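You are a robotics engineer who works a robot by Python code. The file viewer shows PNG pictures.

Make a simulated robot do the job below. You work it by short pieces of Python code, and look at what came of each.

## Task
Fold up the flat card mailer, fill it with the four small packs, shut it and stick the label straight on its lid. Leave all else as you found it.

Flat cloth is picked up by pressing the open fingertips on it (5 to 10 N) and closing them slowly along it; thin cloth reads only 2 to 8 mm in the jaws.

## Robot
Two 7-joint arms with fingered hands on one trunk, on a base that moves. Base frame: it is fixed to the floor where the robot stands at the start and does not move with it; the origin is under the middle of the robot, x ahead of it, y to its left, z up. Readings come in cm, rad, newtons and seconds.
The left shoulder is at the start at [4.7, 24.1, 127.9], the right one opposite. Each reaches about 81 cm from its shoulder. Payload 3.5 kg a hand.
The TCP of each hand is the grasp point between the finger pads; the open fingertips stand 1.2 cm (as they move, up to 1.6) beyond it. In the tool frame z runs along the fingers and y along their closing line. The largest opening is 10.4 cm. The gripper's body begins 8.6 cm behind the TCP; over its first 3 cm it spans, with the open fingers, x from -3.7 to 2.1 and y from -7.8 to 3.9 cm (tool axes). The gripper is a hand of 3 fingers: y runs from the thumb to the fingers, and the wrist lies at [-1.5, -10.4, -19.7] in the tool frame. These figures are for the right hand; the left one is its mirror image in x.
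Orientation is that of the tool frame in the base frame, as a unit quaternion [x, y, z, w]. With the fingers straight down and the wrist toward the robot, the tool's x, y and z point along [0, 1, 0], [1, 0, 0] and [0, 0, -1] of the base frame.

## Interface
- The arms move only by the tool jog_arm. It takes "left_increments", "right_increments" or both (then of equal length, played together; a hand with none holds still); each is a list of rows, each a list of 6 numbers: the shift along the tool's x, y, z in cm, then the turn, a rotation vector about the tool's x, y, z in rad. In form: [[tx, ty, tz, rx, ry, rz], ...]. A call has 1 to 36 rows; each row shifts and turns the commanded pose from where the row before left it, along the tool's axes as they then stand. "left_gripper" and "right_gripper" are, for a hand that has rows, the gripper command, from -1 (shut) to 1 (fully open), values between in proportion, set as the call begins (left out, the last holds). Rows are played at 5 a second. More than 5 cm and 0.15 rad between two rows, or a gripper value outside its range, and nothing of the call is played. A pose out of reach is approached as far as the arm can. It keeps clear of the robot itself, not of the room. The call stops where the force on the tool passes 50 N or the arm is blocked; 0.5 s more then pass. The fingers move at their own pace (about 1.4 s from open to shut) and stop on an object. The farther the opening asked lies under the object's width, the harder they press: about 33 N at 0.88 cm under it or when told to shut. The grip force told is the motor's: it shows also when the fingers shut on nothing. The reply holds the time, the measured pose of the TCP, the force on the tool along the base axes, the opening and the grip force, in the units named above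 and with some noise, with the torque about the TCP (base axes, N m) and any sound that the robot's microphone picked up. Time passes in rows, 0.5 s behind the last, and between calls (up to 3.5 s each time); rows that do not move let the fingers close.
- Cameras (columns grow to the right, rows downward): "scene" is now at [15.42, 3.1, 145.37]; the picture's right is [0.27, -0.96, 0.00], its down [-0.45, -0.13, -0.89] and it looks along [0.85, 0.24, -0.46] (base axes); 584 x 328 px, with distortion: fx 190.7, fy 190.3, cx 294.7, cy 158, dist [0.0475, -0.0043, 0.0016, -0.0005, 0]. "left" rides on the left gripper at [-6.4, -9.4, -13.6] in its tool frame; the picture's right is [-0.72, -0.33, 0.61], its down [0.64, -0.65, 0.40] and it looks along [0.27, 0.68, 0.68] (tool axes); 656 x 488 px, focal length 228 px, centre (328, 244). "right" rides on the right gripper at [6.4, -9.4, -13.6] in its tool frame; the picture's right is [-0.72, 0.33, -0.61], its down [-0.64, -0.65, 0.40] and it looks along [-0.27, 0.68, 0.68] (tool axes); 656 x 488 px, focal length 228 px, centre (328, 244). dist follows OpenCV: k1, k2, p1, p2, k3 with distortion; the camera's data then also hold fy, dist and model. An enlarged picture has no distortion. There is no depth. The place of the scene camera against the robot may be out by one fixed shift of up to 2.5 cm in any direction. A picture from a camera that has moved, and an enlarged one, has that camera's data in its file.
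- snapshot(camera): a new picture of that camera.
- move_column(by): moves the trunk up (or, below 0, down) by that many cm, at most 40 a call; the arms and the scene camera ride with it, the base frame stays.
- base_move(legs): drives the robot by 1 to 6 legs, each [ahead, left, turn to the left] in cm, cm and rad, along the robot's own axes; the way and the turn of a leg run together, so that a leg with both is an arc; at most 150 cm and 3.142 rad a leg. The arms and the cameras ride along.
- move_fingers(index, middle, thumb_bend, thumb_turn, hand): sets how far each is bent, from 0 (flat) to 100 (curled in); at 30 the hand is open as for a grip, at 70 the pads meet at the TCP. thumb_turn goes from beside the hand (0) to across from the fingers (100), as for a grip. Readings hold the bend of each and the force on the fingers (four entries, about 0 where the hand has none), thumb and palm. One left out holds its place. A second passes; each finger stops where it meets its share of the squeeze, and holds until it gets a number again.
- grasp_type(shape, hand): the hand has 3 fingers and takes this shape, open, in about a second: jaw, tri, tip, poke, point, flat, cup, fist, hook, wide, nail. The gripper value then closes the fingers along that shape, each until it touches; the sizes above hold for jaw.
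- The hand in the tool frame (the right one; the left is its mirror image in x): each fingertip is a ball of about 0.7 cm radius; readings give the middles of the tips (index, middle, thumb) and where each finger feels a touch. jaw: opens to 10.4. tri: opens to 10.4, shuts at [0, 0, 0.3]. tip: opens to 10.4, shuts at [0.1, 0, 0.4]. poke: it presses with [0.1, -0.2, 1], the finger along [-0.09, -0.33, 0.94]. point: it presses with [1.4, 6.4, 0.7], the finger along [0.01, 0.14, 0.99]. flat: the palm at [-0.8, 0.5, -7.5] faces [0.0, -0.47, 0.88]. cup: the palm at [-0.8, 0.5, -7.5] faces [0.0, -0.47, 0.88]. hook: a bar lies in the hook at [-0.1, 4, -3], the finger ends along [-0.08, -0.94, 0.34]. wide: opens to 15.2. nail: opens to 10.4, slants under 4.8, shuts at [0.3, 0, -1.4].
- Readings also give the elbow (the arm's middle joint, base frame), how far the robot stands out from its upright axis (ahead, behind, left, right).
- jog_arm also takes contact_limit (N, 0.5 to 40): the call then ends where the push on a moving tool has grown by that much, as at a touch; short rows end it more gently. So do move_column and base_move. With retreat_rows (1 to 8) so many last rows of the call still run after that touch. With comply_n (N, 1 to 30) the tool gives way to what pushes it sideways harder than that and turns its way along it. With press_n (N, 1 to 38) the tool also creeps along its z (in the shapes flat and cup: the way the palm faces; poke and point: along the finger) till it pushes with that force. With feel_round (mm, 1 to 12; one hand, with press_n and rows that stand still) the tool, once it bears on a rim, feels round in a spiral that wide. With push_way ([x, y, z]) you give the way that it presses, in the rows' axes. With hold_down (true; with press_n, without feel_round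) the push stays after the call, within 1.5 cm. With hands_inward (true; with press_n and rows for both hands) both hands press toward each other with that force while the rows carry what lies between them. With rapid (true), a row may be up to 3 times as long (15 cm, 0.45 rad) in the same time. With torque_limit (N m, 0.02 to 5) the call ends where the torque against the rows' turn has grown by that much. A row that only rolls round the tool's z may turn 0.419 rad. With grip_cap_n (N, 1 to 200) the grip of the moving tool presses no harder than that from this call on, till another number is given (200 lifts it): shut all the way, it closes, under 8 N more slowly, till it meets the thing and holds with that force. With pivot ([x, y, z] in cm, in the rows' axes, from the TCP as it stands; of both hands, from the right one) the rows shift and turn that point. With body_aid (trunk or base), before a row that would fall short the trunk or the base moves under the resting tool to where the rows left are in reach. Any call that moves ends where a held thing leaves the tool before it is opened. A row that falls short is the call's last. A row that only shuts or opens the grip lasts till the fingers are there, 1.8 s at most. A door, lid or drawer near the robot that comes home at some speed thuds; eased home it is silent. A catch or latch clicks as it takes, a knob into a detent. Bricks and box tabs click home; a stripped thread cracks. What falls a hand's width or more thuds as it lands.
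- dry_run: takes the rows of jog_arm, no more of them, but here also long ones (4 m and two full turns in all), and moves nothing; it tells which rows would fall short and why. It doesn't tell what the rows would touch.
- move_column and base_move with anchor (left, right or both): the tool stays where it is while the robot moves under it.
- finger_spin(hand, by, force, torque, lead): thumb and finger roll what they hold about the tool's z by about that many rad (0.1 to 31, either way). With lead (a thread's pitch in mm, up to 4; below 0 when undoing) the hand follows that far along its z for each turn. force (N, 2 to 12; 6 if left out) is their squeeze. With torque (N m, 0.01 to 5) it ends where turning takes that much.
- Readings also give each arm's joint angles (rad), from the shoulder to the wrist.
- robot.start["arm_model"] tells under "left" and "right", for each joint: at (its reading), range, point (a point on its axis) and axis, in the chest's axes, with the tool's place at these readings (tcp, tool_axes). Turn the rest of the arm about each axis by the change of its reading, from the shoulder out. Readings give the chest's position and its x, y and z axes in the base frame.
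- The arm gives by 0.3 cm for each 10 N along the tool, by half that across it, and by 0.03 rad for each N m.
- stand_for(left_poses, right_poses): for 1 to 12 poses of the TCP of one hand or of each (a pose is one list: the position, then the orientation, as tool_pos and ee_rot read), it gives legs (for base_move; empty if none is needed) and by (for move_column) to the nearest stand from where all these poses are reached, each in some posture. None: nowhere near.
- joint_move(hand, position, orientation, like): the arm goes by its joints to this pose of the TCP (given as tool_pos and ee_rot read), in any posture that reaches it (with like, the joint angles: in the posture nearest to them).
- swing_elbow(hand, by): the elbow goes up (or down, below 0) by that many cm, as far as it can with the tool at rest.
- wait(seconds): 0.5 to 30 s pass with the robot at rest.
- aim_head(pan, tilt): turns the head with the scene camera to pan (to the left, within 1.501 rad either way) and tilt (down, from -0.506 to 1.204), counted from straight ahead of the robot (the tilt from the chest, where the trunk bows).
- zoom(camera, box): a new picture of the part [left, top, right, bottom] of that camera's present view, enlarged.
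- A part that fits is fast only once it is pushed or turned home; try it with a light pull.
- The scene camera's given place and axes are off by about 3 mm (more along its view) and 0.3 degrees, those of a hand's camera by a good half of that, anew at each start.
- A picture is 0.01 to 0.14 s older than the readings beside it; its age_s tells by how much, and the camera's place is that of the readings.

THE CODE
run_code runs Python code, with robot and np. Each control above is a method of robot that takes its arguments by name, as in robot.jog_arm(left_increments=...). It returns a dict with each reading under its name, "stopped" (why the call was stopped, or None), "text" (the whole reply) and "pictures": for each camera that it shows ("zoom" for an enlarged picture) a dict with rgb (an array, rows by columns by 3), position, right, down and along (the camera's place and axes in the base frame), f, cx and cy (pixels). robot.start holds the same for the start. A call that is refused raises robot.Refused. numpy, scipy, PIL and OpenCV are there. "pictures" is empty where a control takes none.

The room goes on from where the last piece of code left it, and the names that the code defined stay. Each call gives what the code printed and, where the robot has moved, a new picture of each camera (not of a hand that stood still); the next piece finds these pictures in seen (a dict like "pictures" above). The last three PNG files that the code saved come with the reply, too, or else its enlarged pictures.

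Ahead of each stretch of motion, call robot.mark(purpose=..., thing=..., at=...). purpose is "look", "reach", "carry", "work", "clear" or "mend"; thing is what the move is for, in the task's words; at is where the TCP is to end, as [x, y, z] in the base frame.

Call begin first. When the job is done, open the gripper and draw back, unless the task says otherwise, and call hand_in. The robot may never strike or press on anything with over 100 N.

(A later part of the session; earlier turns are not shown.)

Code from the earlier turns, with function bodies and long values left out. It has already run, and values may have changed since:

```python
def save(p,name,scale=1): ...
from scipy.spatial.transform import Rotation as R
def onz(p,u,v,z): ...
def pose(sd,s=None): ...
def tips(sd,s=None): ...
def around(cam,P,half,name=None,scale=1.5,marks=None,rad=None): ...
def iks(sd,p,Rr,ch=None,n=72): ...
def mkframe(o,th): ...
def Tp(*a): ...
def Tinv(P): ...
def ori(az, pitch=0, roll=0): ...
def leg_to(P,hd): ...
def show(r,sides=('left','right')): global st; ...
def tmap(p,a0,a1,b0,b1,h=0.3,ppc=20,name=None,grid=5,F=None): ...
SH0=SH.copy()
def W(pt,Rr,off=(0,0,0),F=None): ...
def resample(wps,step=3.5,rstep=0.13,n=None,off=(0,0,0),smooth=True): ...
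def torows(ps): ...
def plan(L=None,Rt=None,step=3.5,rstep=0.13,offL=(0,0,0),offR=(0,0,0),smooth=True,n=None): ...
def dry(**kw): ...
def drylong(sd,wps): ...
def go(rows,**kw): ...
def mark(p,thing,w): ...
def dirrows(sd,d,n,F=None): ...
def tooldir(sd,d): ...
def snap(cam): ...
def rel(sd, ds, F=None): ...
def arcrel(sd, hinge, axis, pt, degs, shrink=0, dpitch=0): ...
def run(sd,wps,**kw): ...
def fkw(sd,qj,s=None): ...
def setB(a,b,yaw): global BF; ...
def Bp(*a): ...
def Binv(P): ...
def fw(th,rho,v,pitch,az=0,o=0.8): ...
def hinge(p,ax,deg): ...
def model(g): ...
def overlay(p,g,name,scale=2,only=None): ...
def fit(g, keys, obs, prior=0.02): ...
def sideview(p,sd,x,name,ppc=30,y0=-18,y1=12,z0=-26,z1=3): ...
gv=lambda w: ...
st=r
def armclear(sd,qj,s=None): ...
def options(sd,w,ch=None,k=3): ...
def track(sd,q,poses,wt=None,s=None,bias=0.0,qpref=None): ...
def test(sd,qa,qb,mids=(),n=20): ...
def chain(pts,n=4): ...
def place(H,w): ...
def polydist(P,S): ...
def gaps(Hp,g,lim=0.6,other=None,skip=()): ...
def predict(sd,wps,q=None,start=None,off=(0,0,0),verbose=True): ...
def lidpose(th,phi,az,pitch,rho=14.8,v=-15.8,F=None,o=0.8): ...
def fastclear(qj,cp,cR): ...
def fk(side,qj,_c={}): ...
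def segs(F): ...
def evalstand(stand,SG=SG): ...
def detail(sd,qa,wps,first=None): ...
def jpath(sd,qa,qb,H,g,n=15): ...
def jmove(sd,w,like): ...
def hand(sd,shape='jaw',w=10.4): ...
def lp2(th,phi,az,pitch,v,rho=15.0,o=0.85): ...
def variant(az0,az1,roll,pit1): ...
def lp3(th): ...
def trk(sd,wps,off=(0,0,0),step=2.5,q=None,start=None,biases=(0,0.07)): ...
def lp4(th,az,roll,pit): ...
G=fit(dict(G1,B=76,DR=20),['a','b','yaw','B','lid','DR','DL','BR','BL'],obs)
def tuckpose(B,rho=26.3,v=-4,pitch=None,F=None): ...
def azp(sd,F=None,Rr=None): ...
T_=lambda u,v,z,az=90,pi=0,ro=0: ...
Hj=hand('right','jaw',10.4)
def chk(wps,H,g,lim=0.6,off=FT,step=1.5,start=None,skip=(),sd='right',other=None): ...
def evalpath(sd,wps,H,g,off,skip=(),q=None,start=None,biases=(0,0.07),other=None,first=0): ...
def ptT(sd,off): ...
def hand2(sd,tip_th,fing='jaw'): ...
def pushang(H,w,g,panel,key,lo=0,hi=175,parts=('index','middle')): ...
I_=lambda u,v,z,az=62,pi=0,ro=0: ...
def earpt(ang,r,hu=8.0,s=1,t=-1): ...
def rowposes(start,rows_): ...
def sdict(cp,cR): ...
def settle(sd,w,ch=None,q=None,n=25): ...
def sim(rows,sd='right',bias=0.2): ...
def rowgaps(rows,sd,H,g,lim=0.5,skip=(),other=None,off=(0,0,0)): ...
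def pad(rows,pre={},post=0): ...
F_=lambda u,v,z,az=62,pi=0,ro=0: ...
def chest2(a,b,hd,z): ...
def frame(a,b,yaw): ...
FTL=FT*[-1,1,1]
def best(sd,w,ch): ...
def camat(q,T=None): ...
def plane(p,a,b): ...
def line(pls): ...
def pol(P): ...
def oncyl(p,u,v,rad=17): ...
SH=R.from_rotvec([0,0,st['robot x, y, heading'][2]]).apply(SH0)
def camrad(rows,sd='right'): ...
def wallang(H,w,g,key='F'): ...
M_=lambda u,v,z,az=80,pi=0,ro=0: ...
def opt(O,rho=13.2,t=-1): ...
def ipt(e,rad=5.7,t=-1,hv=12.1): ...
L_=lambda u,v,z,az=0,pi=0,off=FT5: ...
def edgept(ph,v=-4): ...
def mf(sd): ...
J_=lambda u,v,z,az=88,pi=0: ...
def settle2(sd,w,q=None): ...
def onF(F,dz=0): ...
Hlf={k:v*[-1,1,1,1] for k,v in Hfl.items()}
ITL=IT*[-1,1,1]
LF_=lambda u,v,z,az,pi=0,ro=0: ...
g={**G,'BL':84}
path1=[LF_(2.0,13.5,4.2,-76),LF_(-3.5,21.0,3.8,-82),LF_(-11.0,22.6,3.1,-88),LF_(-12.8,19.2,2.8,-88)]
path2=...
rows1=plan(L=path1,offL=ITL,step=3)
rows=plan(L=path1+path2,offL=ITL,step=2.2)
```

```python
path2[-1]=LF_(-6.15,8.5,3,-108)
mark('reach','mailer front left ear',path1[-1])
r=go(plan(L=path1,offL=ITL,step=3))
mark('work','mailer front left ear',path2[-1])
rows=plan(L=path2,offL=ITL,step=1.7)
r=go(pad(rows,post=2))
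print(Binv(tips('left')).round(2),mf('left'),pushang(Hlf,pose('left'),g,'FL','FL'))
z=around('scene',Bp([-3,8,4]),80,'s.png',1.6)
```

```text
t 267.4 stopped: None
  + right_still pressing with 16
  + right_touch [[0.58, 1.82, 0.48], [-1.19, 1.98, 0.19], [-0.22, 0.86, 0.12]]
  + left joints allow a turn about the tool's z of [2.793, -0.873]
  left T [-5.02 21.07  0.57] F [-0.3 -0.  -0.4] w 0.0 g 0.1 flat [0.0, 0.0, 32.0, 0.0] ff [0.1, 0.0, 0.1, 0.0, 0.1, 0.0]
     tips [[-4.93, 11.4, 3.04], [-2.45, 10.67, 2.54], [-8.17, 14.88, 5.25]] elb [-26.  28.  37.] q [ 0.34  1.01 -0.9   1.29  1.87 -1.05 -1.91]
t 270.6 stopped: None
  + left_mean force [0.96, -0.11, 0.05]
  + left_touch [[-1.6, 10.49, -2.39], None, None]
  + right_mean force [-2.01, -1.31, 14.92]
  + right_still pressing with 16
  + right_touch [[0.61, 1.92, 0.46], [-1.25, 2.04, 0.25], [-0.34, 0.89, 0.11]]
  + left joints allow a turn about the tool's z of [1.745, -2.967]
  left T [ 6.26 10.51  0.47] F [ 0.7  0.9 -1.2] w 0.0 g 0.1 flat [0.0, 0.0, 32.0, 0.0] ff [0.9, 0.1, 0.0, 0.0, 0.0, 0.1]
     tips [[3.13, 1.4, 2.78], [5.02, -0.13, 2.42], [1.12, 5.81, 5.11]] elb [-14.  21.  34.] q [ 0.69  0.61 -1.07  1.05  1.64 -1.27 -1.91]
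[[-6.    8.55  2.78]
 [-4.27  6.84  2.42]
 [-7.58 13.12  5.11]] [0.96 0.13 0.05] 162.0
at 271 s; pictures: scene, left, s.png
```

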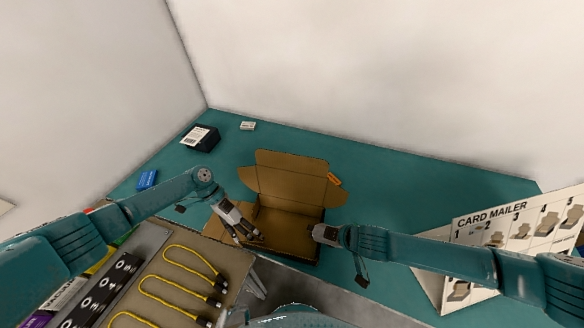

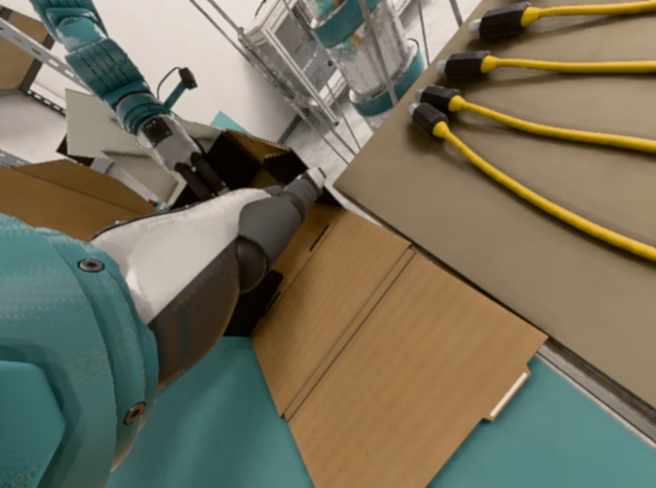

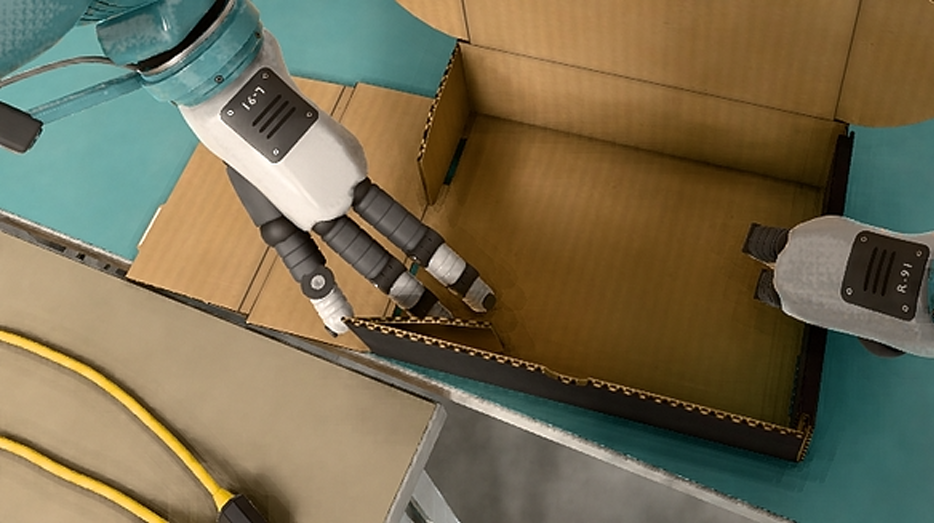

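```python
G.update(FL=82,BL=85);g=dict(G)
print(azp('right'),Binv(pose('right')[0]),Binv(tips('right')).round(2))
ax=BF[1].apply([1,0,0]);piv=Bp(0,-12.35,0)
def rollw(w,deg,dz=0):
    Q=R.from_rotvec(ax*np.radians(deg));return (piv+Q.apply(w[0]-piv)+[0,0,dz],Q*w[1])
w0=pose('right')
for d in (5,8,10):
    rows=plan(Rt=[rollw(w0,d,0.5)],n=5);sim(pad(rows,post=8))
for az in (-35,-45,-55,-65):
  for pi in (0,8):
    w=LF_(-1,30.5,1.4,az,pi);Hp=place(Hlf,w)
    print(az,pi,settle2('left',w),'cam',Hp['cam'][0].round(1),'mid',Binv(Tp(Hp['middle'][-1,:3])).round(1),'th',Binv(Tp(Hp['thumb'][-1,:3])).round(1),gaps(Hp,g,0.6))
for w in [J_(0,-5,1.0,80,-10),J_(0,-5,1.0,75,-6),J_(0,-4,1.0,75,-10)]:
    print(settle2('right',w),gaps(place(Hj,w),g,0.8))
```

```text
(np.float64(80.6), np.float64(0.7), np.float64(-15.0)) [  0.06 -12.92   1.62] [[ -0.01 -10.78   1.24]
 [  1.55 -10.62   1.75]
 [  0.36 -12.54   1.46]]
right rows 13 card 8.6 margin 0.78 end [ 0.38  0.62 -1.17  1.74  0.46 -0.55 -0.21] [ -1. -57.  30.]
right rows 13 card 8.4 margin 0.78 end [ 0.4   0.65 -1.21  1.72  0.47 -0.45 -0.18] [ -1. -57.  30.]
right rows 13 card 8.2 margin 0.78 end [ 0.42  0.66 -1.25  1.71  0.47 -0.39 -0.16] [ -1. -58.  31.]
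-35 0 ('d52 c99 m0.98 e0.0', array([-0.03,  0.64,  0.1 ,  1.17,  1.36, -1.03, -1.4 ]), array([-31.,  20.,  30.])) cam [-14.1  28.5  13.4   2.2] mid [ 1.  31.8  0.9] th [-6.  30.5  3.7] [('middle', 'table', 0.2)]
-35 8 ('d54 c99 m0.86 e0.0', array([ 0.04,  0.5 ,  0.32,  0.99,  1.36, -1.15, -1.67]), array([-28.,  18.,  28.])) cam [-15.4  29.2  10.5   2.2] mid [ 1.1 31.7  1. ] th [-6.2 30.6  3.1] [('middle', 'table', 0.3)]
-45 0 ('d54 c99 m0.79 e0.0', array([ 0.15,  0.6 ,  0.14,  0.96,  1.29, -1.22, -1.64]), array([-26.,  20.,  30.])) cam [-13.   31.9  13.4   2.2] mid [ 1.2 31.4  0.9] th [-5.9 31.3  3.7] [('middle', 'table', 0.2)]
-45 8 ('d56 c99 m0.67 e0.0', array([ 0.27,  0.51,  0.37,  0.7 ,  1.22, -1.32, -1.91]), array([-23.,  20.,  29.])) cam [-14.1  32.8  10.5   2.2] mid [ 1.3 31.4  1. ] th [-6.1 31.5  3.1] [('middle', 'table', 0.3)]
-55 0 ('d57 c99 m0.64 e0.0', array([ 0.38,  0.56,  0.2 ,  0.68,  1.13, -1.36, -1.9 ]), array([-21.,  21.,  31.])) cam [-11.3  35.1  13.4   2.2] mid [ 1.3 31.   0.9] th [-5.7 32.2  3.7] [('middle', 'table', 0.2)]
-55 8 ('d59 c99 m0.00 e8.3', array([ 1.06,  0.75, -2.57,  0.62, -2.31, -1.03,  3.  ]), array([-14.,  26.,  40.])) cam [-12.2  36.2  10.5   2.2] mid [ 1.4 30.9  1. ] th [-5.8 32.4  3.1] [('middle', 'table', 0.3)]
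-65 0 ('d59 c99 m0.00 e112.0', array([-1.15, -0.4 , -2.57,  0.03, -2.86, -2.01,  3.  ]), array([-49., -17.,  46.])) cam [-9.1 37.9 13.4  2.2] mid [ 1.4 30.6  0.9] th [-5.3 33.   3.7] [('middle', 'table', 0.2)]
-65 8 ('d62 c99 m0.00 e112.5', array([-1.15, -0.4 , -2.57,  0.03, -2.86, -2.01,  3.  ]), array([-49., -17.,  46.])) cam [-9.8 39.2 10.5  2.2] mid [ 1.4 30.5  1. ] th [-5.4 33.2  3.1] [('middle', 'table', 0.3)]
('d44 c10.6 m0.78 e0.0', array([ 0.45,  0.38, -1.05,  1.61,  0.68, -1.05, -0.31]), array([ -0., -50.,  28.])) [('index', 'table', 0.4), ('index', 'base', 0.2), ('middle', 'table', 0.2), ('middle', 'base', 0.0)]
('d44 c10.8 m0.82 e0.0', array([ 0.4 ,  0.42, -1.05,  1.65,  0.63, -0.95, -0.22]), array([ -1., -51.,  28.])) [('thumb', 'OR', 0.6), ('thumb', 'SR', 0.6), ('index', 'table', 0.4), ('index', 'base', 0.2), ('middle', 'table', 0.2), ('middle', 'base', 0.0)]
('d44 c11.8 m0.75 e0.0', array([ 0.42,  0.35, -1.04,  1.62,  0.59, -1.06, -0.2 ]), array([ -1., -49.,  27.])) [('thumb', 'FR', 0.5), ('thumb', 'OR', 0.0), ('thumb', 'SR', 0.0), ('thumb', 'IR', 0.5), ('index', 'table', 0.4), ('index', 'base', 0.2), ('middle', 'table', 0.2), ('middle', 'base', 0.0)]
at 271 s; pictures: none, as the robot has not moved
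```

```python
pathL=[LF_(-4.6,10.8,3.1,-105),LF_(-4.0,15,3.6,-92),LF_(-3.6,22,4.2,-66,2),LF_(-3.4,29,4.0,-45,4),LF_(-3.4,31.2,2.6,-39,5),LF_(-3.4,30.6,1.5,-38,5)]
rowsL=plan(L=pathL,offL=ITL,step=3.2);n=len(rowsL['left_increments']);print(n)
rowgaps(rowsL,'left',Hlf,g,0.5,off=ITL,skip=('FL',));sim(rowsL,'left')
w0=pose('right');wR=rollw(w0,8,0.55)
rowsR=plan(Rt=[rollw(w0,0,0.45),wR],n=5,smooth=False)
rows=pad({**rowsL,**rowsR},pre={'right':n-3},post=1)
if sim(rows)>8:
    mark('reach','mailer left side panel',pathL[-1])
    r=go(rows)
    print(Binv(tips('left')).round(2),Binv(tips('right')).round(2),mf('right'),azp('right'))
    z=around('scene',Bp([-1,16,3]),90,'s.png',1.6)
```

```text
11
   10 [-3.4 30.6  1.5] [('middle', 'table', 0.4)]
left rows 11 card 99.0 margin 0.63 end [-0.04  0.62  0.17  1.07  1.49 -1.09 -1.63] [-31.  20.  30.]
right rows 14 card 8.7 margin 0.77 end [ 0.37  0.64 -1.17  1.72  0.5  -0.47 -0.24] [ -2. -57.  30.]
t 274.4 stopped: None
  + right_touch [[0.54, 1.83, 0.3], [-1.19, 2.13, 0.16], [-0.2, 0.97, 0.16]]
  + left joints allow a turn about the tool's z of [1.047, -1.222]
  + right joints allow a turn about the tool's z of [1.396, -0.698]
  left T [-3.59 29.4  -1.92] F [ 0.7 -1.3 -0.4] w 0.0 g 0.0 flat [0.0, 0.0, 32.0, 0.0] ff [0.0, 0.0, 0.0, 0.1, 0.1, 0.0]
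     tips [[3.7, 23.25, 1.5], [5.78, 24.71, 1.04], [-1.33, 23.21, 3.25]] elb [-30.  26.  36.] q [ 0.07  0.99 -0.61  1.07  2.27 -0.71 -1.79]
  right T [ 11.23 -19.49   1.4 ] F [0.1 1.8 1.4] w 1.16 g 19.9 jaw [59.0, 56.0, 70.0, 100.0] ff [10.1, 4.8, 0.0, 0.0, 13.6, 0.0]
     tips [[10.87, -17.26, 1.23], [12.45, -17.06, 1.74], [11.53, -18.99, 1.43]] elb [  3. -56.  33.] q [ 0.62  0.67 -1.52  1.71  0.23 -0.39  0.24]
[[-3.34 30.24  1.5 ]
 [-1.13 31.49  1.04]
 [-8.35 30.69  3.25]] [[ -0.08 -10.77   1.23]
 [  1.51 -10.72   1.74]
 [  0.4  -12.56   1.43]] [0.26 1.82 1.4 ] (np.float64(79.1), np.float64(7.7), np.float64(-13.5))
at 274 s; pictures: scene, right, left, s.png
```

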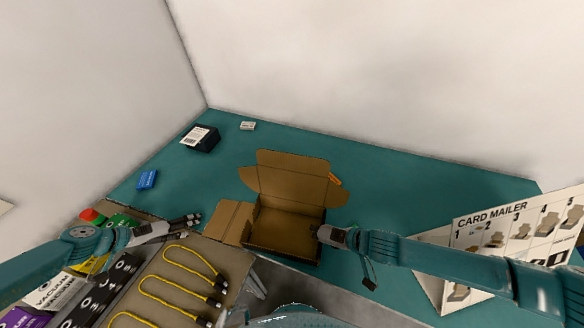

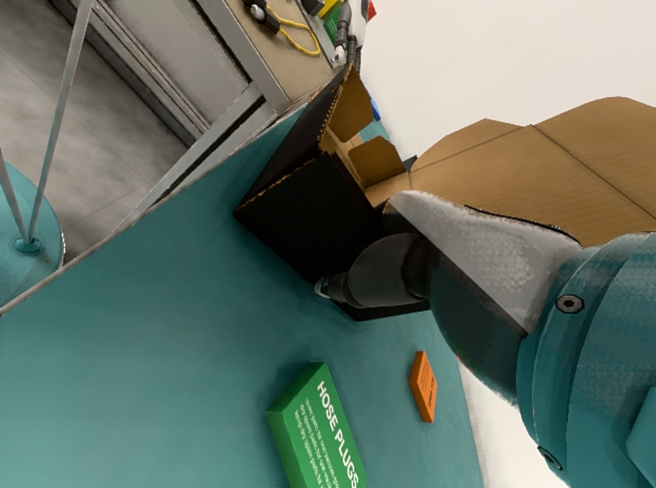

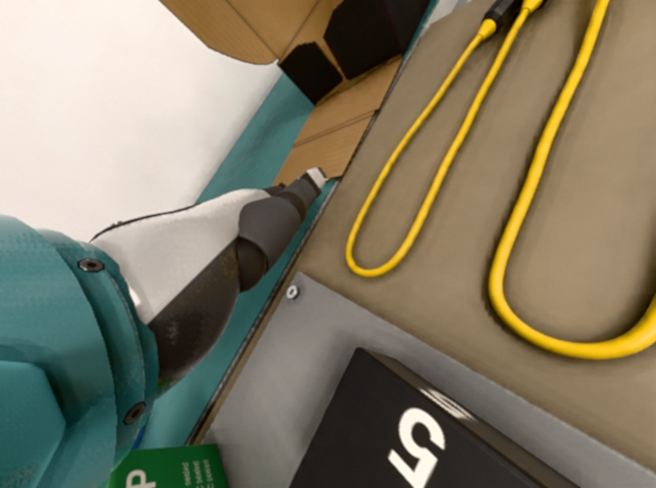

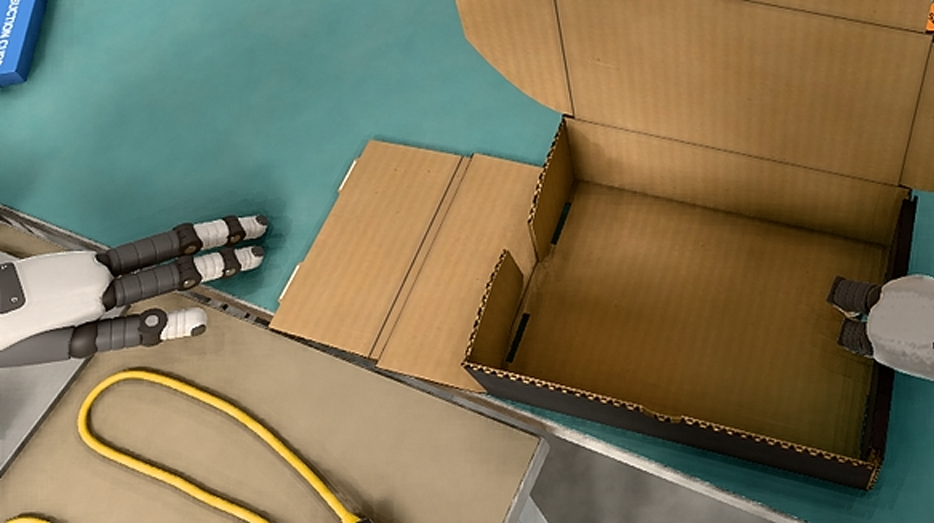

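```python
overlay(z,g,'s.png',1.6)
zl=around('left',Bp([-2,22,1]),110);overlay(zl,g,'l.png',1.5)
zr=around('right',Bp([-7,0,3]),130);overlay(zr,g,'r.png',1.5)
print(st['right_torque'],BF[1].inv().apply(st['right_torque']))
```

```text
[-0.02, 0.0, -0.01] [-0.02 -0.   -0.01]
at 274 s; pictures: s.png, l.png, r.png
```

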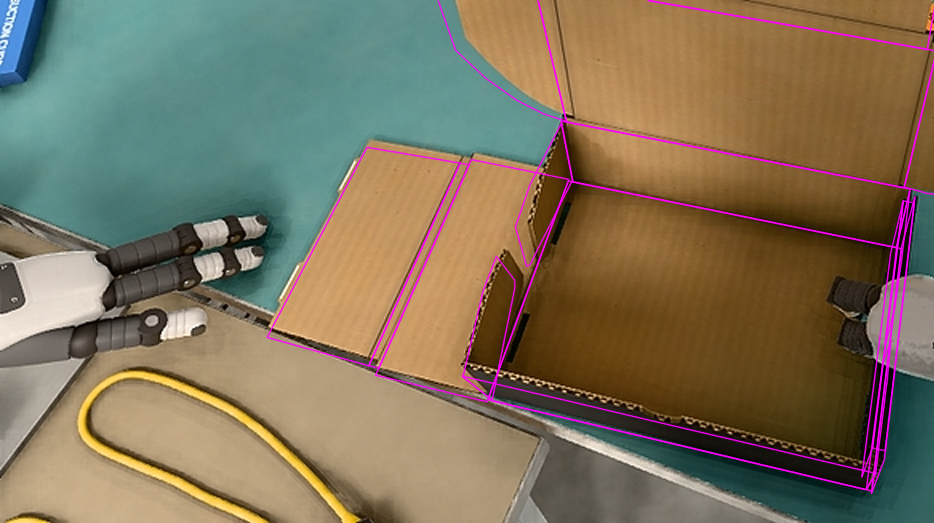

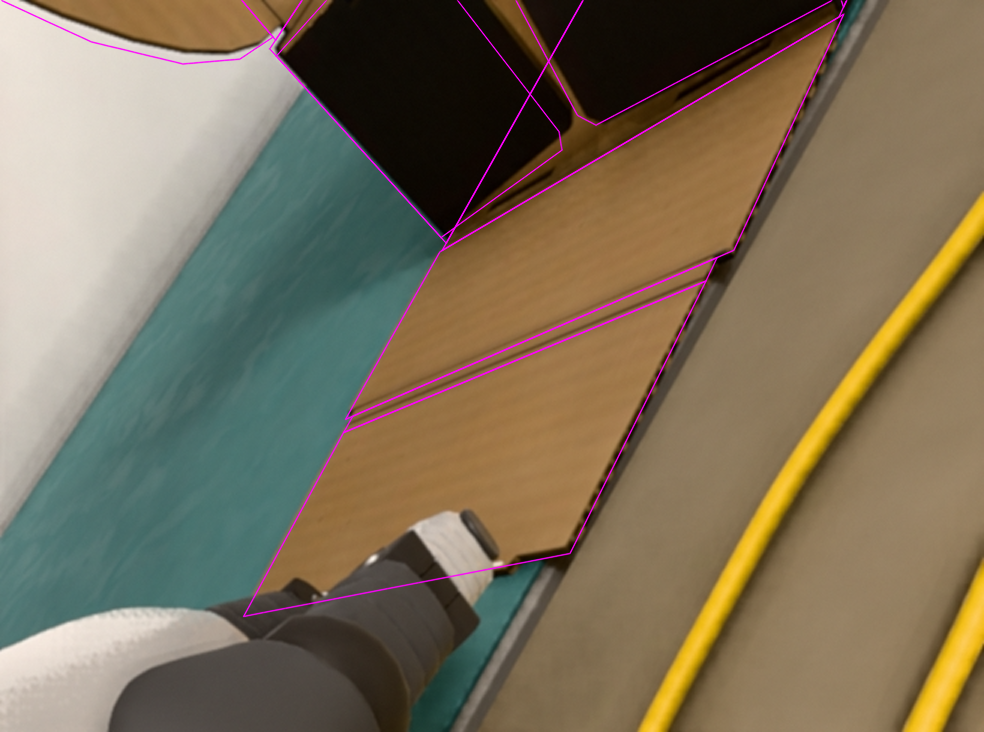

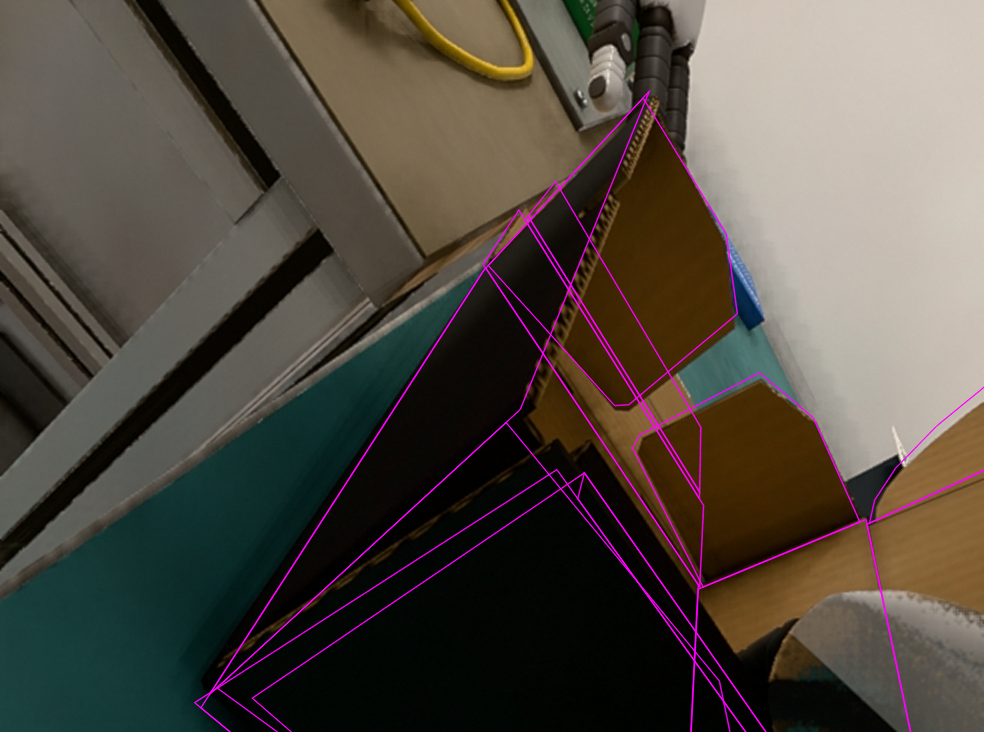

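```python
w0=pose('right');print(azp('right'))
axv=BF[1].apply([0,1,0]);pivb=Bp(7.8,0,0)
def tiltw(w,deg,dp=0):
    Q=R.from_rotvec(axv*np.radians(deg));pp=w[0]+w[1].apply([0,1.3,.3])
    Q2=R.from_rotvec(ax*np.radians(dp));p=pp+Q2.apply(w[0]-pp)
    return (pivb+Q.apply(p-pivb),Q*Q2*w[1])
for d,dp in ((15,0),(15,-7),(13,-7)):
    w=tiltw(w0,d,dp);print(Binv(w[0]).round(1),azp('right',BF,w[1]) if 0 else '')
    rows=plan(Rt=[tiltw(w0,d/2,dp/2),w],n=6);sim(pad(rows,post=6))
for wd in (8,9,10.4):
    H=hand('right','jaw',wd);ft=np.array([-0.25,wd/2+0.68,0.35])
    for v in (-5,-5.5):
        w=W([0,v,1.05],ori(80,-10,-4),ft,BF);print(wd,v,gaps(place(H,w),g,0.9),Binv(Tp(place(H,w)['thumb'][-1,:3])).round(1))
```

```text
(np.float64(79.1), np.float64(7.7), np.float64(-13.5))
[  0.7 -13.    3.4] 
right rows 12 card 4.6 margin 0.77 end [ 0.52  0.62 -1.17  1.64  1.03 -0.63 -0.46] [  2. -56.  31.]
[  0.7 -13.    3.5] 
right rows 12 card 5.7 margin 0.81 end [ 0.51  0.56 -1.12  1.65  0.9  -0.82 -0.41] [  2. -54.  30.]
[  0.6 -13.    3.3] 
right rows 12 card 6.0 margin 0.80 end [ 0.51  0.57 -1.14  1.67  0.85 -0.79 -0.38] [  1. -54.  30.]
8 -5 [('thumb', 'FR', -0.0), ('thumb', 'OR', -0.5), ('thumb', 'SR', -0.5), ('thumb', 'IR', -0.0), ('index', 'table', 0.3), ('index', 'base', 0.1), ('middle', 'table', 0.3), ('middle', 'base', 0.1)] [ -2.  -14.1   2.8]
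8 -5.5 [('thumb', 'FR', 0.4), ('thumb', 'OR', -0.2), ('thumb', 'SR', -0.2), ('thumb', 'IR', 0.3), ('index', 'table', 0.3), ('index', 'base', 0.1), ('middle', 'table', 0.3), ('middle', 'base', 0.1)] [ -2.  -14.6   2.8]
9 -5 [('thumb', 'FR', 0.6), ('thumb', 'OR', 0.0), ('thumb', 'SR', 0.0), ('thumb', 'IR', 0.5), ('index', 'table', 0.4), ('index', 'base', 0.2), ('middle', 'table', 0.3), ('middle', 'base', 0.1)] [ -2.2 -15.    3. ]
9 -5.5 [('thumb', 'OR', 0.4), ('thumb', 'SR', 0.4), ('thumb', 'IR', 0.9), ('index', 'table', 0.4), ('index', 'base', 0.2), ('middle', 'table', 0.3), ('middle', 'base', 0.1)] [ -2.2 -15.5   3. ]
10.4 -5 [('thumb', 'OR', 0.8), ('thumb', 'SR', 0.8), ('index', 'table', 0.4), ('index', 'base', 0.2), ('middle', 'table', 0.3), ('middle', 'base', 0.1)] [ -2.4 -16.4   3.2]
10.4 -5.5 [('index', 'table', 0.4), ('index', 'base', 0.2), ('middle', 'table', 0.3), ('middle', 'base', 0.1)] [ -2.4 -16.9   3.2]
at 274 s; pictures: none, as the robot has not moved
```

```python
def tiltw2(w,deg,hdeg,dp=0):
    Q=R.from_rotvec(axv*np.radians(deg));Qh=R.from_rotvec(axv*np.radians(hdeg));o=np.array([0,1.3,.3]);pp=w[0]+w[1].apply(o)
    Rn=Qh*R.from_rotvec(ax*np.radians(dp))*w[1]
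    return (pivb+Q.apply(pp-pivb)-Rn.apply(o),Rn)
Hs=hand('right','jaw',1.15)
for d,hd,dp in ((14,14,-15),(14,14,-20),(14,12,-18),(14,10,-15),(14,14,-24)):
    w=tiltw2(w0,d,hd,dp)
    rows=plan(Rt=[tiltw2(w0,d*.4,hd*.4,dp*.6),w],n=7);print(d,hd,dp,end=' ');sim(pad(rows,post=6))
    print('   ',gaps(place(Hs,tiltw2(w0,0,0,dp)),g,0.5,skip=('base','FR','BR')))
```

```text
14 14 -15 right rows 13 card 6.7 margin 0.79 end [ 0.52  0.48 -1.1   1.65  0.78 -1.01 -0.37] [  2. -52.  30.]
    [('index', 'table', 0.4), ('index', 'OR', -0.3), ('index', 'IR', -0.7), ('middle', 'OR', -0.5), ('middle', 'IR', -0.8)]
14 14 -20 right rows 13 card 7.2 margin 0.79 end [ 0.53  0.43 -1.09  1.63  0.72 -1.12 -0.36] [  2. -50.  29.]
    [('index', 'table', 0.4), ('index', 'OR', -0.3), ('index', 'IR', -0.7), ('middle', 'OR', -0.5), ('middle', 'IR', -0.7)]
14 12 -18 right rows 13 card 7.3 margin 0.78 end [ 0.52  0.46 -1.1   1.67  0.7  -1.06 -0.34] [  2. -51.  29.]
    [('index', 'table', 0.4), ('index', 'OR', -0.3), ('index', 'IR', -0.7), ('middle', 'OR', -0.5), ('middle', 'IR', -0.7)]
14 10 -15 right rows 13 card 7.2 margin 0.78 end [ 0.5   0.5  -1.11  1.7   0.67 -0.98 -0.32] [  1. -52.  29.]
    [('index', 'table', 0.4), ('index', 'OR', -0.3), ('index', 'IR', -0.7), ('middle', 'OR', -0.5), ('middle', 'IR', -0.8)]
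14 14 -24 right rows 13 card 7.6 margin 0.79 end [ 0.55  0.38 -1.09  1.61  0.69 -1.2  -0.36] [  2. -49.  29.]
    [('thumb', 'OR', 0.4), ('thumb', 'SR', 0.4), ('index', 'table', 0.4), ('index', 'OR', -0.3), ('index', 'IR', -0.8), ('middle', 'OR', -0.4), ('middle', 'IR', -0.7)]
at 274 s; pictures: none, as the robot has not moved
```

```python
print(Tinv([*st['robot x, y, heading'][:2],0]),np.degrees(st['robot x, y, heading'][2]+0.342),st['chest position'])
wt=tiltw2(w0,14,14,-8);wp=J_(0,-5,1.0,80,-10)
JL_=lambda u,v,z,az=-88,pi=0,ro=0:W([u,v,z],ori(az,pi,ro),FTL,BF)
LW=[pose('left'),LF_(-2,22,9,-50),LF_(-1,13,13.3,-62),LF_(-1,7,9,-75),JL_(0,8,4.2,-88),W([0,11.85,2.4],ori(-90,0,15),(0,0,0),BF)]
for (a,b,hd,zc) in ((-24.2,-21.6,15,134),(-24.2,-21.6,5,134),(-24.2,-20,5,134),(-24.2,-20,0,134),(-24.2,-20,0,137),(-24.2,-20,-5,137),(-22,-20,-5,137),(-22,-20,-10,137)):
    ch=chest2(a,b,hd,zc);o=[]
    for w in (w0,wt,wp):
        q,c,m,e,E=settle('right',w,ch);o.append('c%.1f m%.1f d%.0f'%(c,m,iks('right',*w,ch,n=4)[1]))
    print((a,b,hd,zc),o,[best('left',w,ch) for w in LW])
```

```text
[-24.3  -21.67 -80.  ] 14.954198452914486 [38.73, 25.9, 133.99]
(-24.2, -21.6, 15, 134) ['c9.1 m0.8 d42', 'c7.8 m0.8 d43', 'c10.5 m0.8 d44'] ['d53 m1.0', 'd45 m0.9', 'd41 m0.7', 'd45 m0.9', 'd48 m0.6', 'd46 m1.0']
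(-24.2, -21.6, 5, 134) ['c10.1 m0.9 d45', 'c9.6 m0.7 d46', 'c12.8 m0.6 d47'] ['d52 m1.1', 'd43 m0.8', 'd38 m0.6', 'd42 m0.8', 'd45 m0.9', 'd44 m0.9']
(-24.2, -20, 5, 134) ['c10.1 m0.9 d45', 'c9.8 m0.8 d46', 'c12.8 m0.7 d46'] ['d51 m1.1', 'd42 m0.8', 'd38 m0.6', 'd41 m0.7', 'd45 m0.9', 'd43 m0.8']
(-24.2, -20, 0, 134) ['c10.7 m0.9 d46', 'c10.7 m0.7 d47', 'c14.1 m0.6 d48'] ['d50 m0.8', 'd41 m0.2', 'd37 m0.1', 'd40 m0.7', 'd44 m0.9', 'd42 m0.8']
(-24.2, -20, 0, 137) ['c10.4 m0.8 d48', 'c11.6 m0.6 d49', 'c15.2 m0.5 d50'] ['d53 m0.9', 'd43 m0.8', 'd39 m0.6', 'd42 m0.8', 'd46 m1.0', 'd45 m0.9']
(-24.2, -20, -5, 137) ['c10.5 m0.6 d50', 'c12.3 m0.5 d51', 'c16.2 m0.4 d51'] ['d53 m0.7', 'd43 m0.8', 'd38 m0.5', 'd41 m0.8', 'd45 m0.9', 'd44 m0.7']
(-22, -20, -5, 137) ['c10.5 m0.8 d48', 'c11.7 m0.6 d49', 'c15.3 m0.5 d50'] ['d53 m0.6', 'd42 m0.6', 'd37 m0.2', 'd40 m0.7', 'd43 m0.9', 'd42 m0.7']
(-22, -20, -10, 137) ['c10.5 m0.5 d50', 'c12.4 m0.5 d51', 'c16.3 m0.4 d51'] ['d53 m0.5', 'd42 m0.1', 'd36 m0.5', 'd39 m0.6', 'd42 m0.6', 'd42 m0.8']
at 274 s; pictures: none, as the robot has not moved
```

```python
mark('work','mailer',pose('right'))
r=robot.base_move(legs=[[0,0,-0.2]],anchor='both');show(r)
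print(r['robot x, y, heading'],SH,SH0)
SH=R.from_rotvec([0,0,r['robot x, y, heading'][2]]).apply(SH0);print(SH)
w0=pose('right');print(Binv(tips('right')).round(2),Binv(tips('left')).round(2),mf('right'),azp('right'))
for d,hd,dp in ((14,14,-8),(14,14,-14)):
    rows=plan(Rt=[tiltw2(w0,d*.4,hd*.4,dp*.6),tiltw2(w0,d,hd,dp)],n=7);sim(pad(rows,post=6))
z=around('scene',Bp([-1,10,3]),100);overlay(z,g,'s.png',1.6)
```

```text
t 276.6 stopped: None
  + right_touch [[0.51, 1.77, 0.25], [-1.16, 2.06, 0.15], [-0.29, 1.0, 0.14]]
  left T [-3.64 29.56 -1.87] F [0.1 0.3 1.3] w 0.0 g 0.1 flat [0.0, 0.0, 32.0, 0.0] ff [0.1, 0.1, 0.0, 0.0, 0.0, 0.0]
     tips [[3.65, 23.42, 1.56], [5.73, 24.88, 1.11], [-1.39, 23.37, 3.29]] elb [-28.  28.  38.] q [-0.41  1.04 -0.28  1.15  2.57 -0.64 -2.01]
  right T [ 11.27 -19.48   1.37] F [-0.4 -0.3  3.2] w 1.15 g 20.1 jaw [59.0, 56.0, 70.0, 100.0] ff [10.1, 4.3, 0.0, 0.0, 14.7, 0.1]
     tips [[10.92, -17.24, 1.21], [12.5, -17.05, 1.72], [11.57, -18.97, 1.4]] elb [  1. -56.  34.] q [ 0.83  0.47 -1.75  1.55  0.45 -0.32  0.12]
[36.96, 26.18, -0.28] [ 0.02  1.24 -0.14] [-0.08  1.23 -0.14]
[ 0.26  1.21 -0.14]
[[ -0.03 -10.75   1.21]
 [  1.56 -10.71   1.72]
 [  0.45 -12.55   1.4 ]] [[-3.38 30.41  1.56]
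 [-1.17 31.66  1.11]
 [-8.4  30.84  3.29]] [-0.46 -0.22  3.2 ] (np.float64(78.9), np.float64(8.0), np.float64(-13.4))
right rows 13 card 7.3 margin 0.67 end [ 0.57  0.32 -1.12  1.47  0.93 -0.93 -0.61] [ -3. -52.  29.]
right rows 13 card 8.4 margin 0.67 end [ 0.59  0.27 -1.13  1.46  0.84 -1.04 -0.57] [ -3. -50.  29.]
at 277 s; pictures: scene, s.png
```

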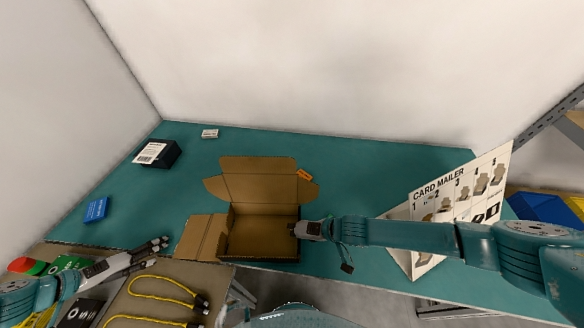

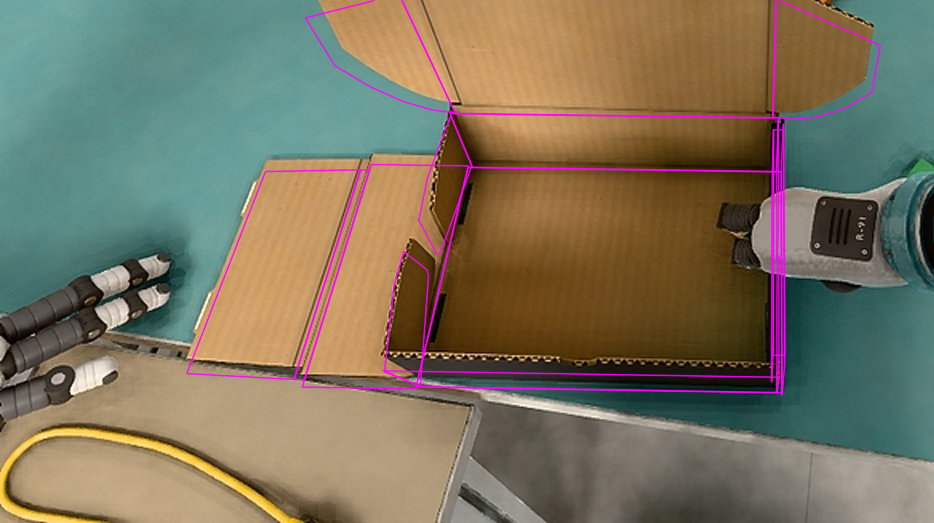

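```python
zl=around('left',Bp([-2,22,1]),110);overlay(zl,g,'l.png',1.5)
zr=around('right',Bp([-7,0,3]),130);overlay(zr,g,'r.png',1.5)
z=around('scene',Bp([-3,20,3]),60,'s.png',1.6,marks=np.vstack([tips('left'),tips('right')]),rad=0.7)
```

```text
at 277 s; pictures: l.png, r.png, s.png
```

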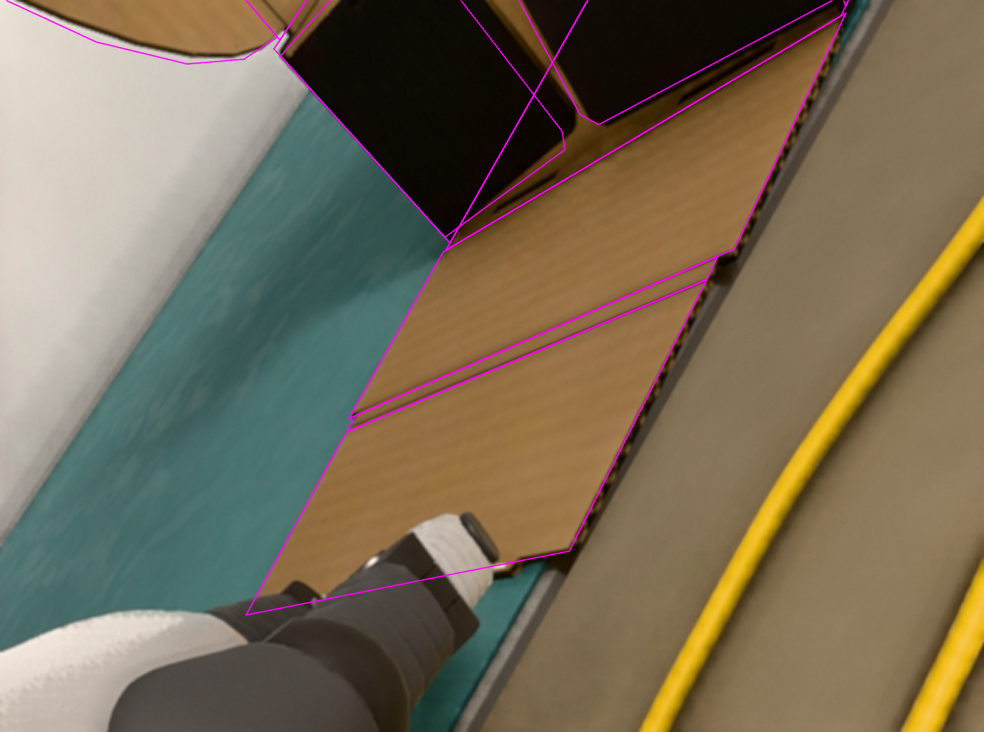

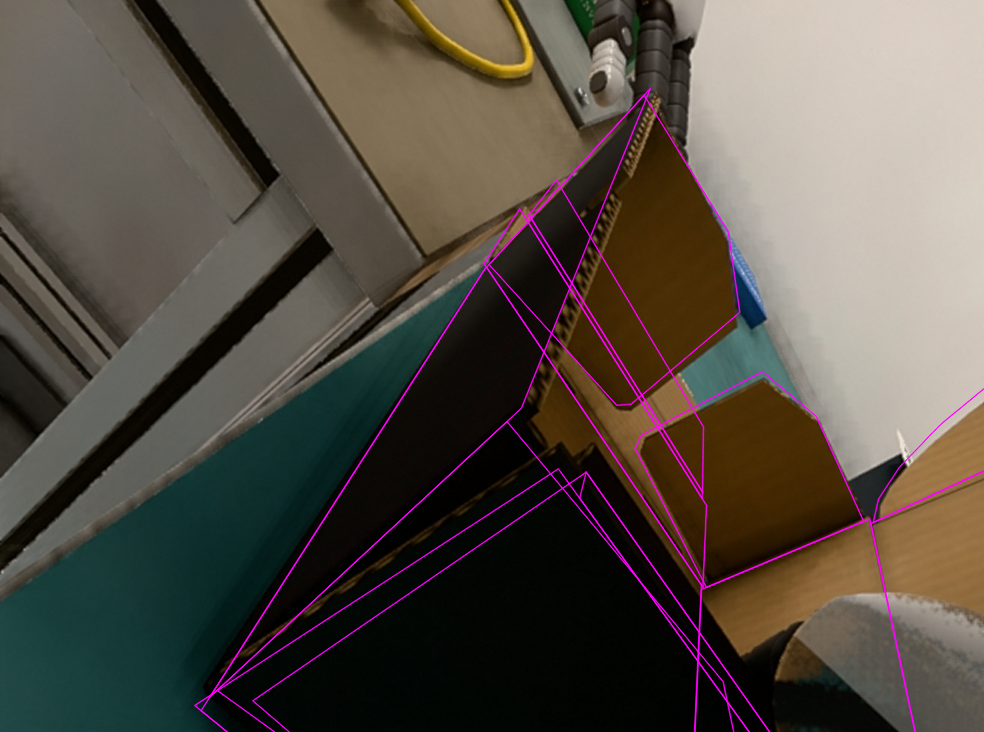

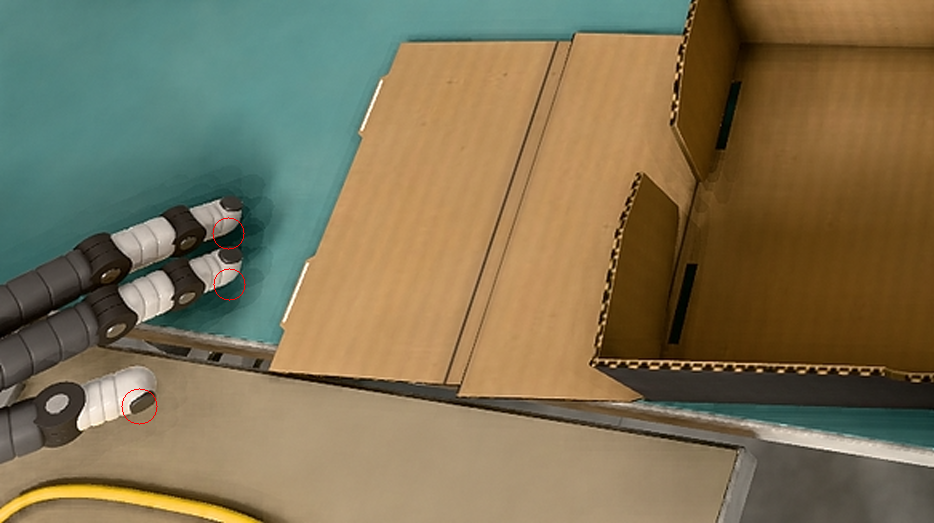

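```python
T=tips('left');ds=[]
for P,(u,v) in zip(T,[(228,263),(226,212),(138,387)]):
    ds.append(P-onz(z,(u+.5)/1.6-.5,(v+.5)/1.6-.5,P[2]))
ds=np.array(ds);print(ds.round(2));SH=SH+ds.mean(0);print(SH);SH0=R.from_rotvec([0,0,-st['robot x, y, heading'][2]]).apply(SH)
w0=pose('right');WFLAT=w0
rows=plan(Rt=[tiltw2(w0,5.5,5.5,-9),tiltw2(w0,14.5,14.5,-15)],n=7)
if sim(pad(rows,post=6))>8:
    mark('work','mailer',tiltw2(w0,14.5,14.5,-15))
    r=go(rows);print(Binv(tips('right')).round(2),mf('right'),azp('right'))
    z=around('scene',Bp([-1,14,3]),90,'s.png',1.6)
```

```text
[[-0.95 -0.24  0.  ]
 [-1.   -0.29  0.  ]
 [-0.74 -0.2   0.  ]]
[-0.64  0.96 -0.14]
right rows 13 card 8.5 margin 0.66 end [ 0.59  0.26 -1.12  1.45  0.83 -1.07 -0.57] [ -2. -50.  29.]
t 278.5 stopped: None
  + right_touch [[0.6, 1.69, 0.37], [-1.11, 1.87, 0.28], [-0.14, 0.78, 0.14]]
  + right joints allow a turn about the tool's z of [2.269, 0.0]
  right T [ 12.02 -19.46   3.6 ] F [ 0.7 -0.3  0.1] w 0.99 g 19.6 jaw [60.0, 59.0, 70.0, 100.0] ff [11.2, 4.4, 0.1, 0.0, 15.5, 0.0]
     tips [[11.43, -17.41, 2.93], [13.12, -17.15, 3.07], [12.29, -19.24, 3.37]] elb [  7. -49.  41.] q [ 1.19  0.26 -2.02  1.45  1.18 -0.52 -0.09]
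[[  0.46 -10.98   2.93]
 [  2.16 -10.88   3.07]
 [  1.14 -12.88   3.37]] [ 0.7  -0.34  0.1 ] (np.float64(82.8), np.float64(-9.0), np.float64(-1.7))
at 278 s; pictures: scene, right, s.png
```

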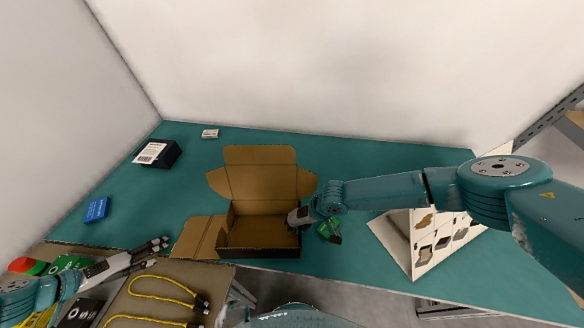

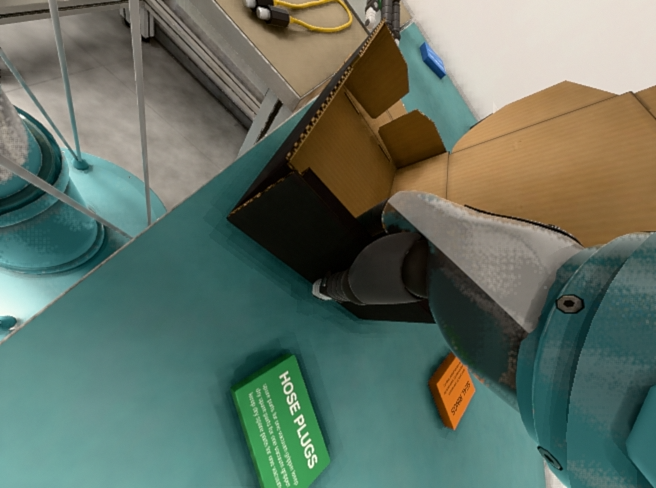

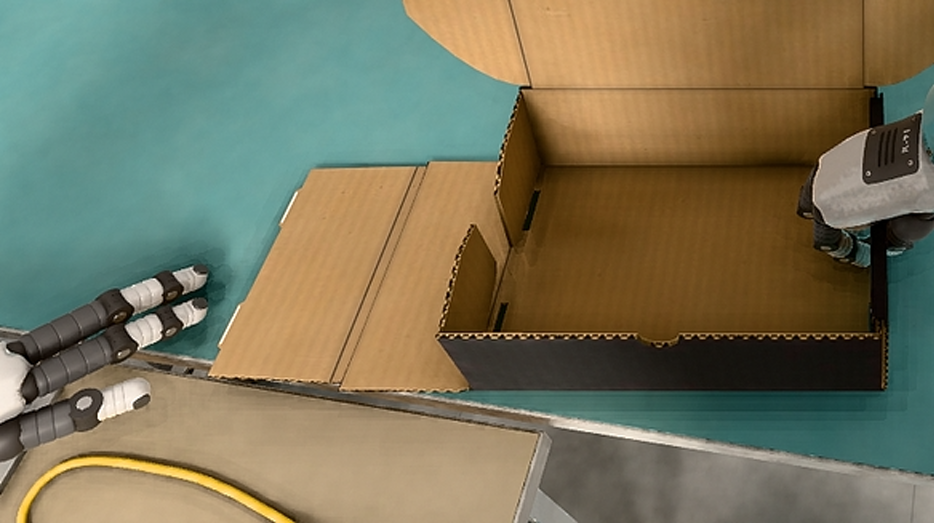

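```python
gt={**g,'tp':11,'h':1.5,'a':g['a']+0.15}
zl=around('left',Bp([-2,22,2]),110);overlay(zl,gt,'l.png',1.5)
obs=[(z,1.6,'IL',1,209,377),(z,1.6,'IL',2,310,168),(z,1.6,'OL',2,428,161),(z,1.6,'OL',1,341,390),(z,1.6,'base',0,886,391),(z,1.6,'F',2,440,336),(z,1.6,'B',2,521,88),(z,1.6,'base',2,540,166)]
gt=fit(gt,['a','b','yaw','tp','h','OL'],obs);overlay(z,gt,'s.png',1.6);overlay(zl,gt,'l.png',1.5)
print(Binv(Tp(model(gt)['IL'][1])),Binv(Tp(model(gt)['IL'][2])))
```

```text
{'a': 9.71, 'b': -7.21, 'yaw': 6.18, 'tp': 10.52, 'h': 1.54, 'OL': 1.02} err [0.12 0.1  0.13 0.07 0.09 0.15 0.1  0.24]
[-7.58 27.11  3.24] [ 6.48 27.27  0.63]
at 278 s; pictures: s.png, l.png
```

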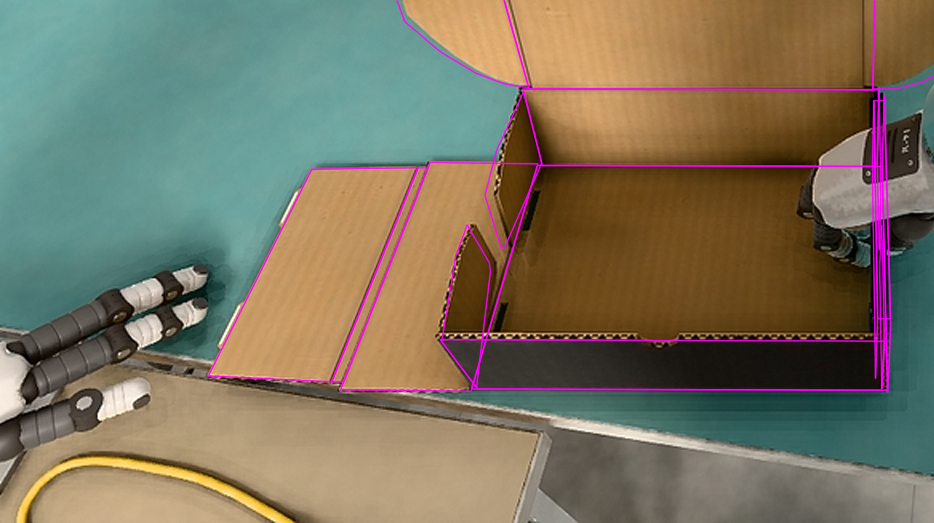

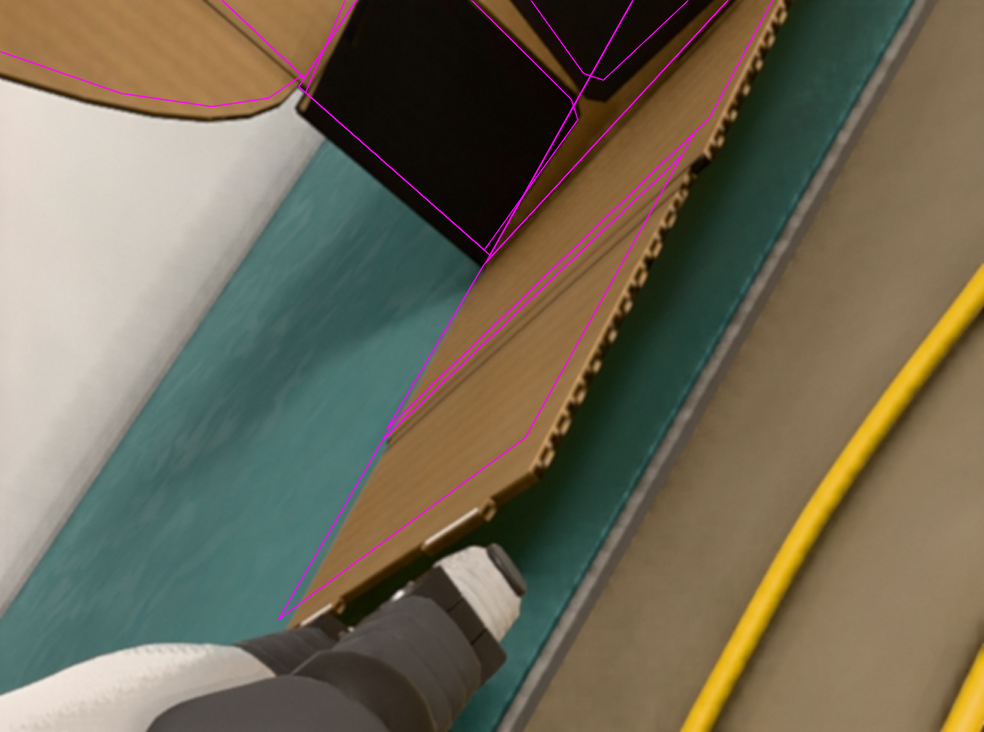

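```python
obs2=obs+[(zl,1.5,'IL',1,535,468),(zl,1.5,'OL',2,385,443),(zl,1.5,'base',2,484,265),(zl,1.5,'B',2,300,104),(zl,1.5,'OL',1,712,150)]
gt=fit(gt,['a','b','yaw','tp','tr','h','OL'],obs2);overlay(zl,gt,'l.png',1.5)
print(Binv(Tp(model(gt)['IL'][1])),Binv(Tp(model(gt)['IL'][2])))
for u,v,zz in ((-4.5,28.5,1.4),(-4.5,26.5,1.4),(-5,28,1.4),(-5,26,1.4),(-5,25,1.4)):
    print(u,v,gaps(place(Hlf,LF_(u,v,zz,-38,5)),gt,0.6))
```

```text
{'a': 9.84, 'b': -7.03, 'yaw': 6.12, 'tp': 10.06, 'tr': 0.01, 'h': 1.24, 'OL': 0.49} err [0.1  0.15 0.11 0.09 0.16 0.17 0.05 0.31 0.06 0.17 0.23 0.16 0.06]
[-7.44 27.28  2.75] [ 6.63 27.43  0.25]
-4.5 28.5 [('middle', 'table', 0.3)]
-4.5 26.5 [('index', 'IL', -0.7), ('middle', 'table', 0.3), ('middle', 'IL', -0.0)]
-5 28 [('index', 'IL', 0.3), ('middle', 'table', 0.3)]
-5 26 [('index', 'IL', -0.8), ('middle', 'table', 0.3), ('middle', 'IL', -0.3)]
-5 25 [('index', 'IL', -0.8), ('middle', 'table', 0.3), ('middle', 'IL', -0.8)]
at 278 s; pictures: l.png
```

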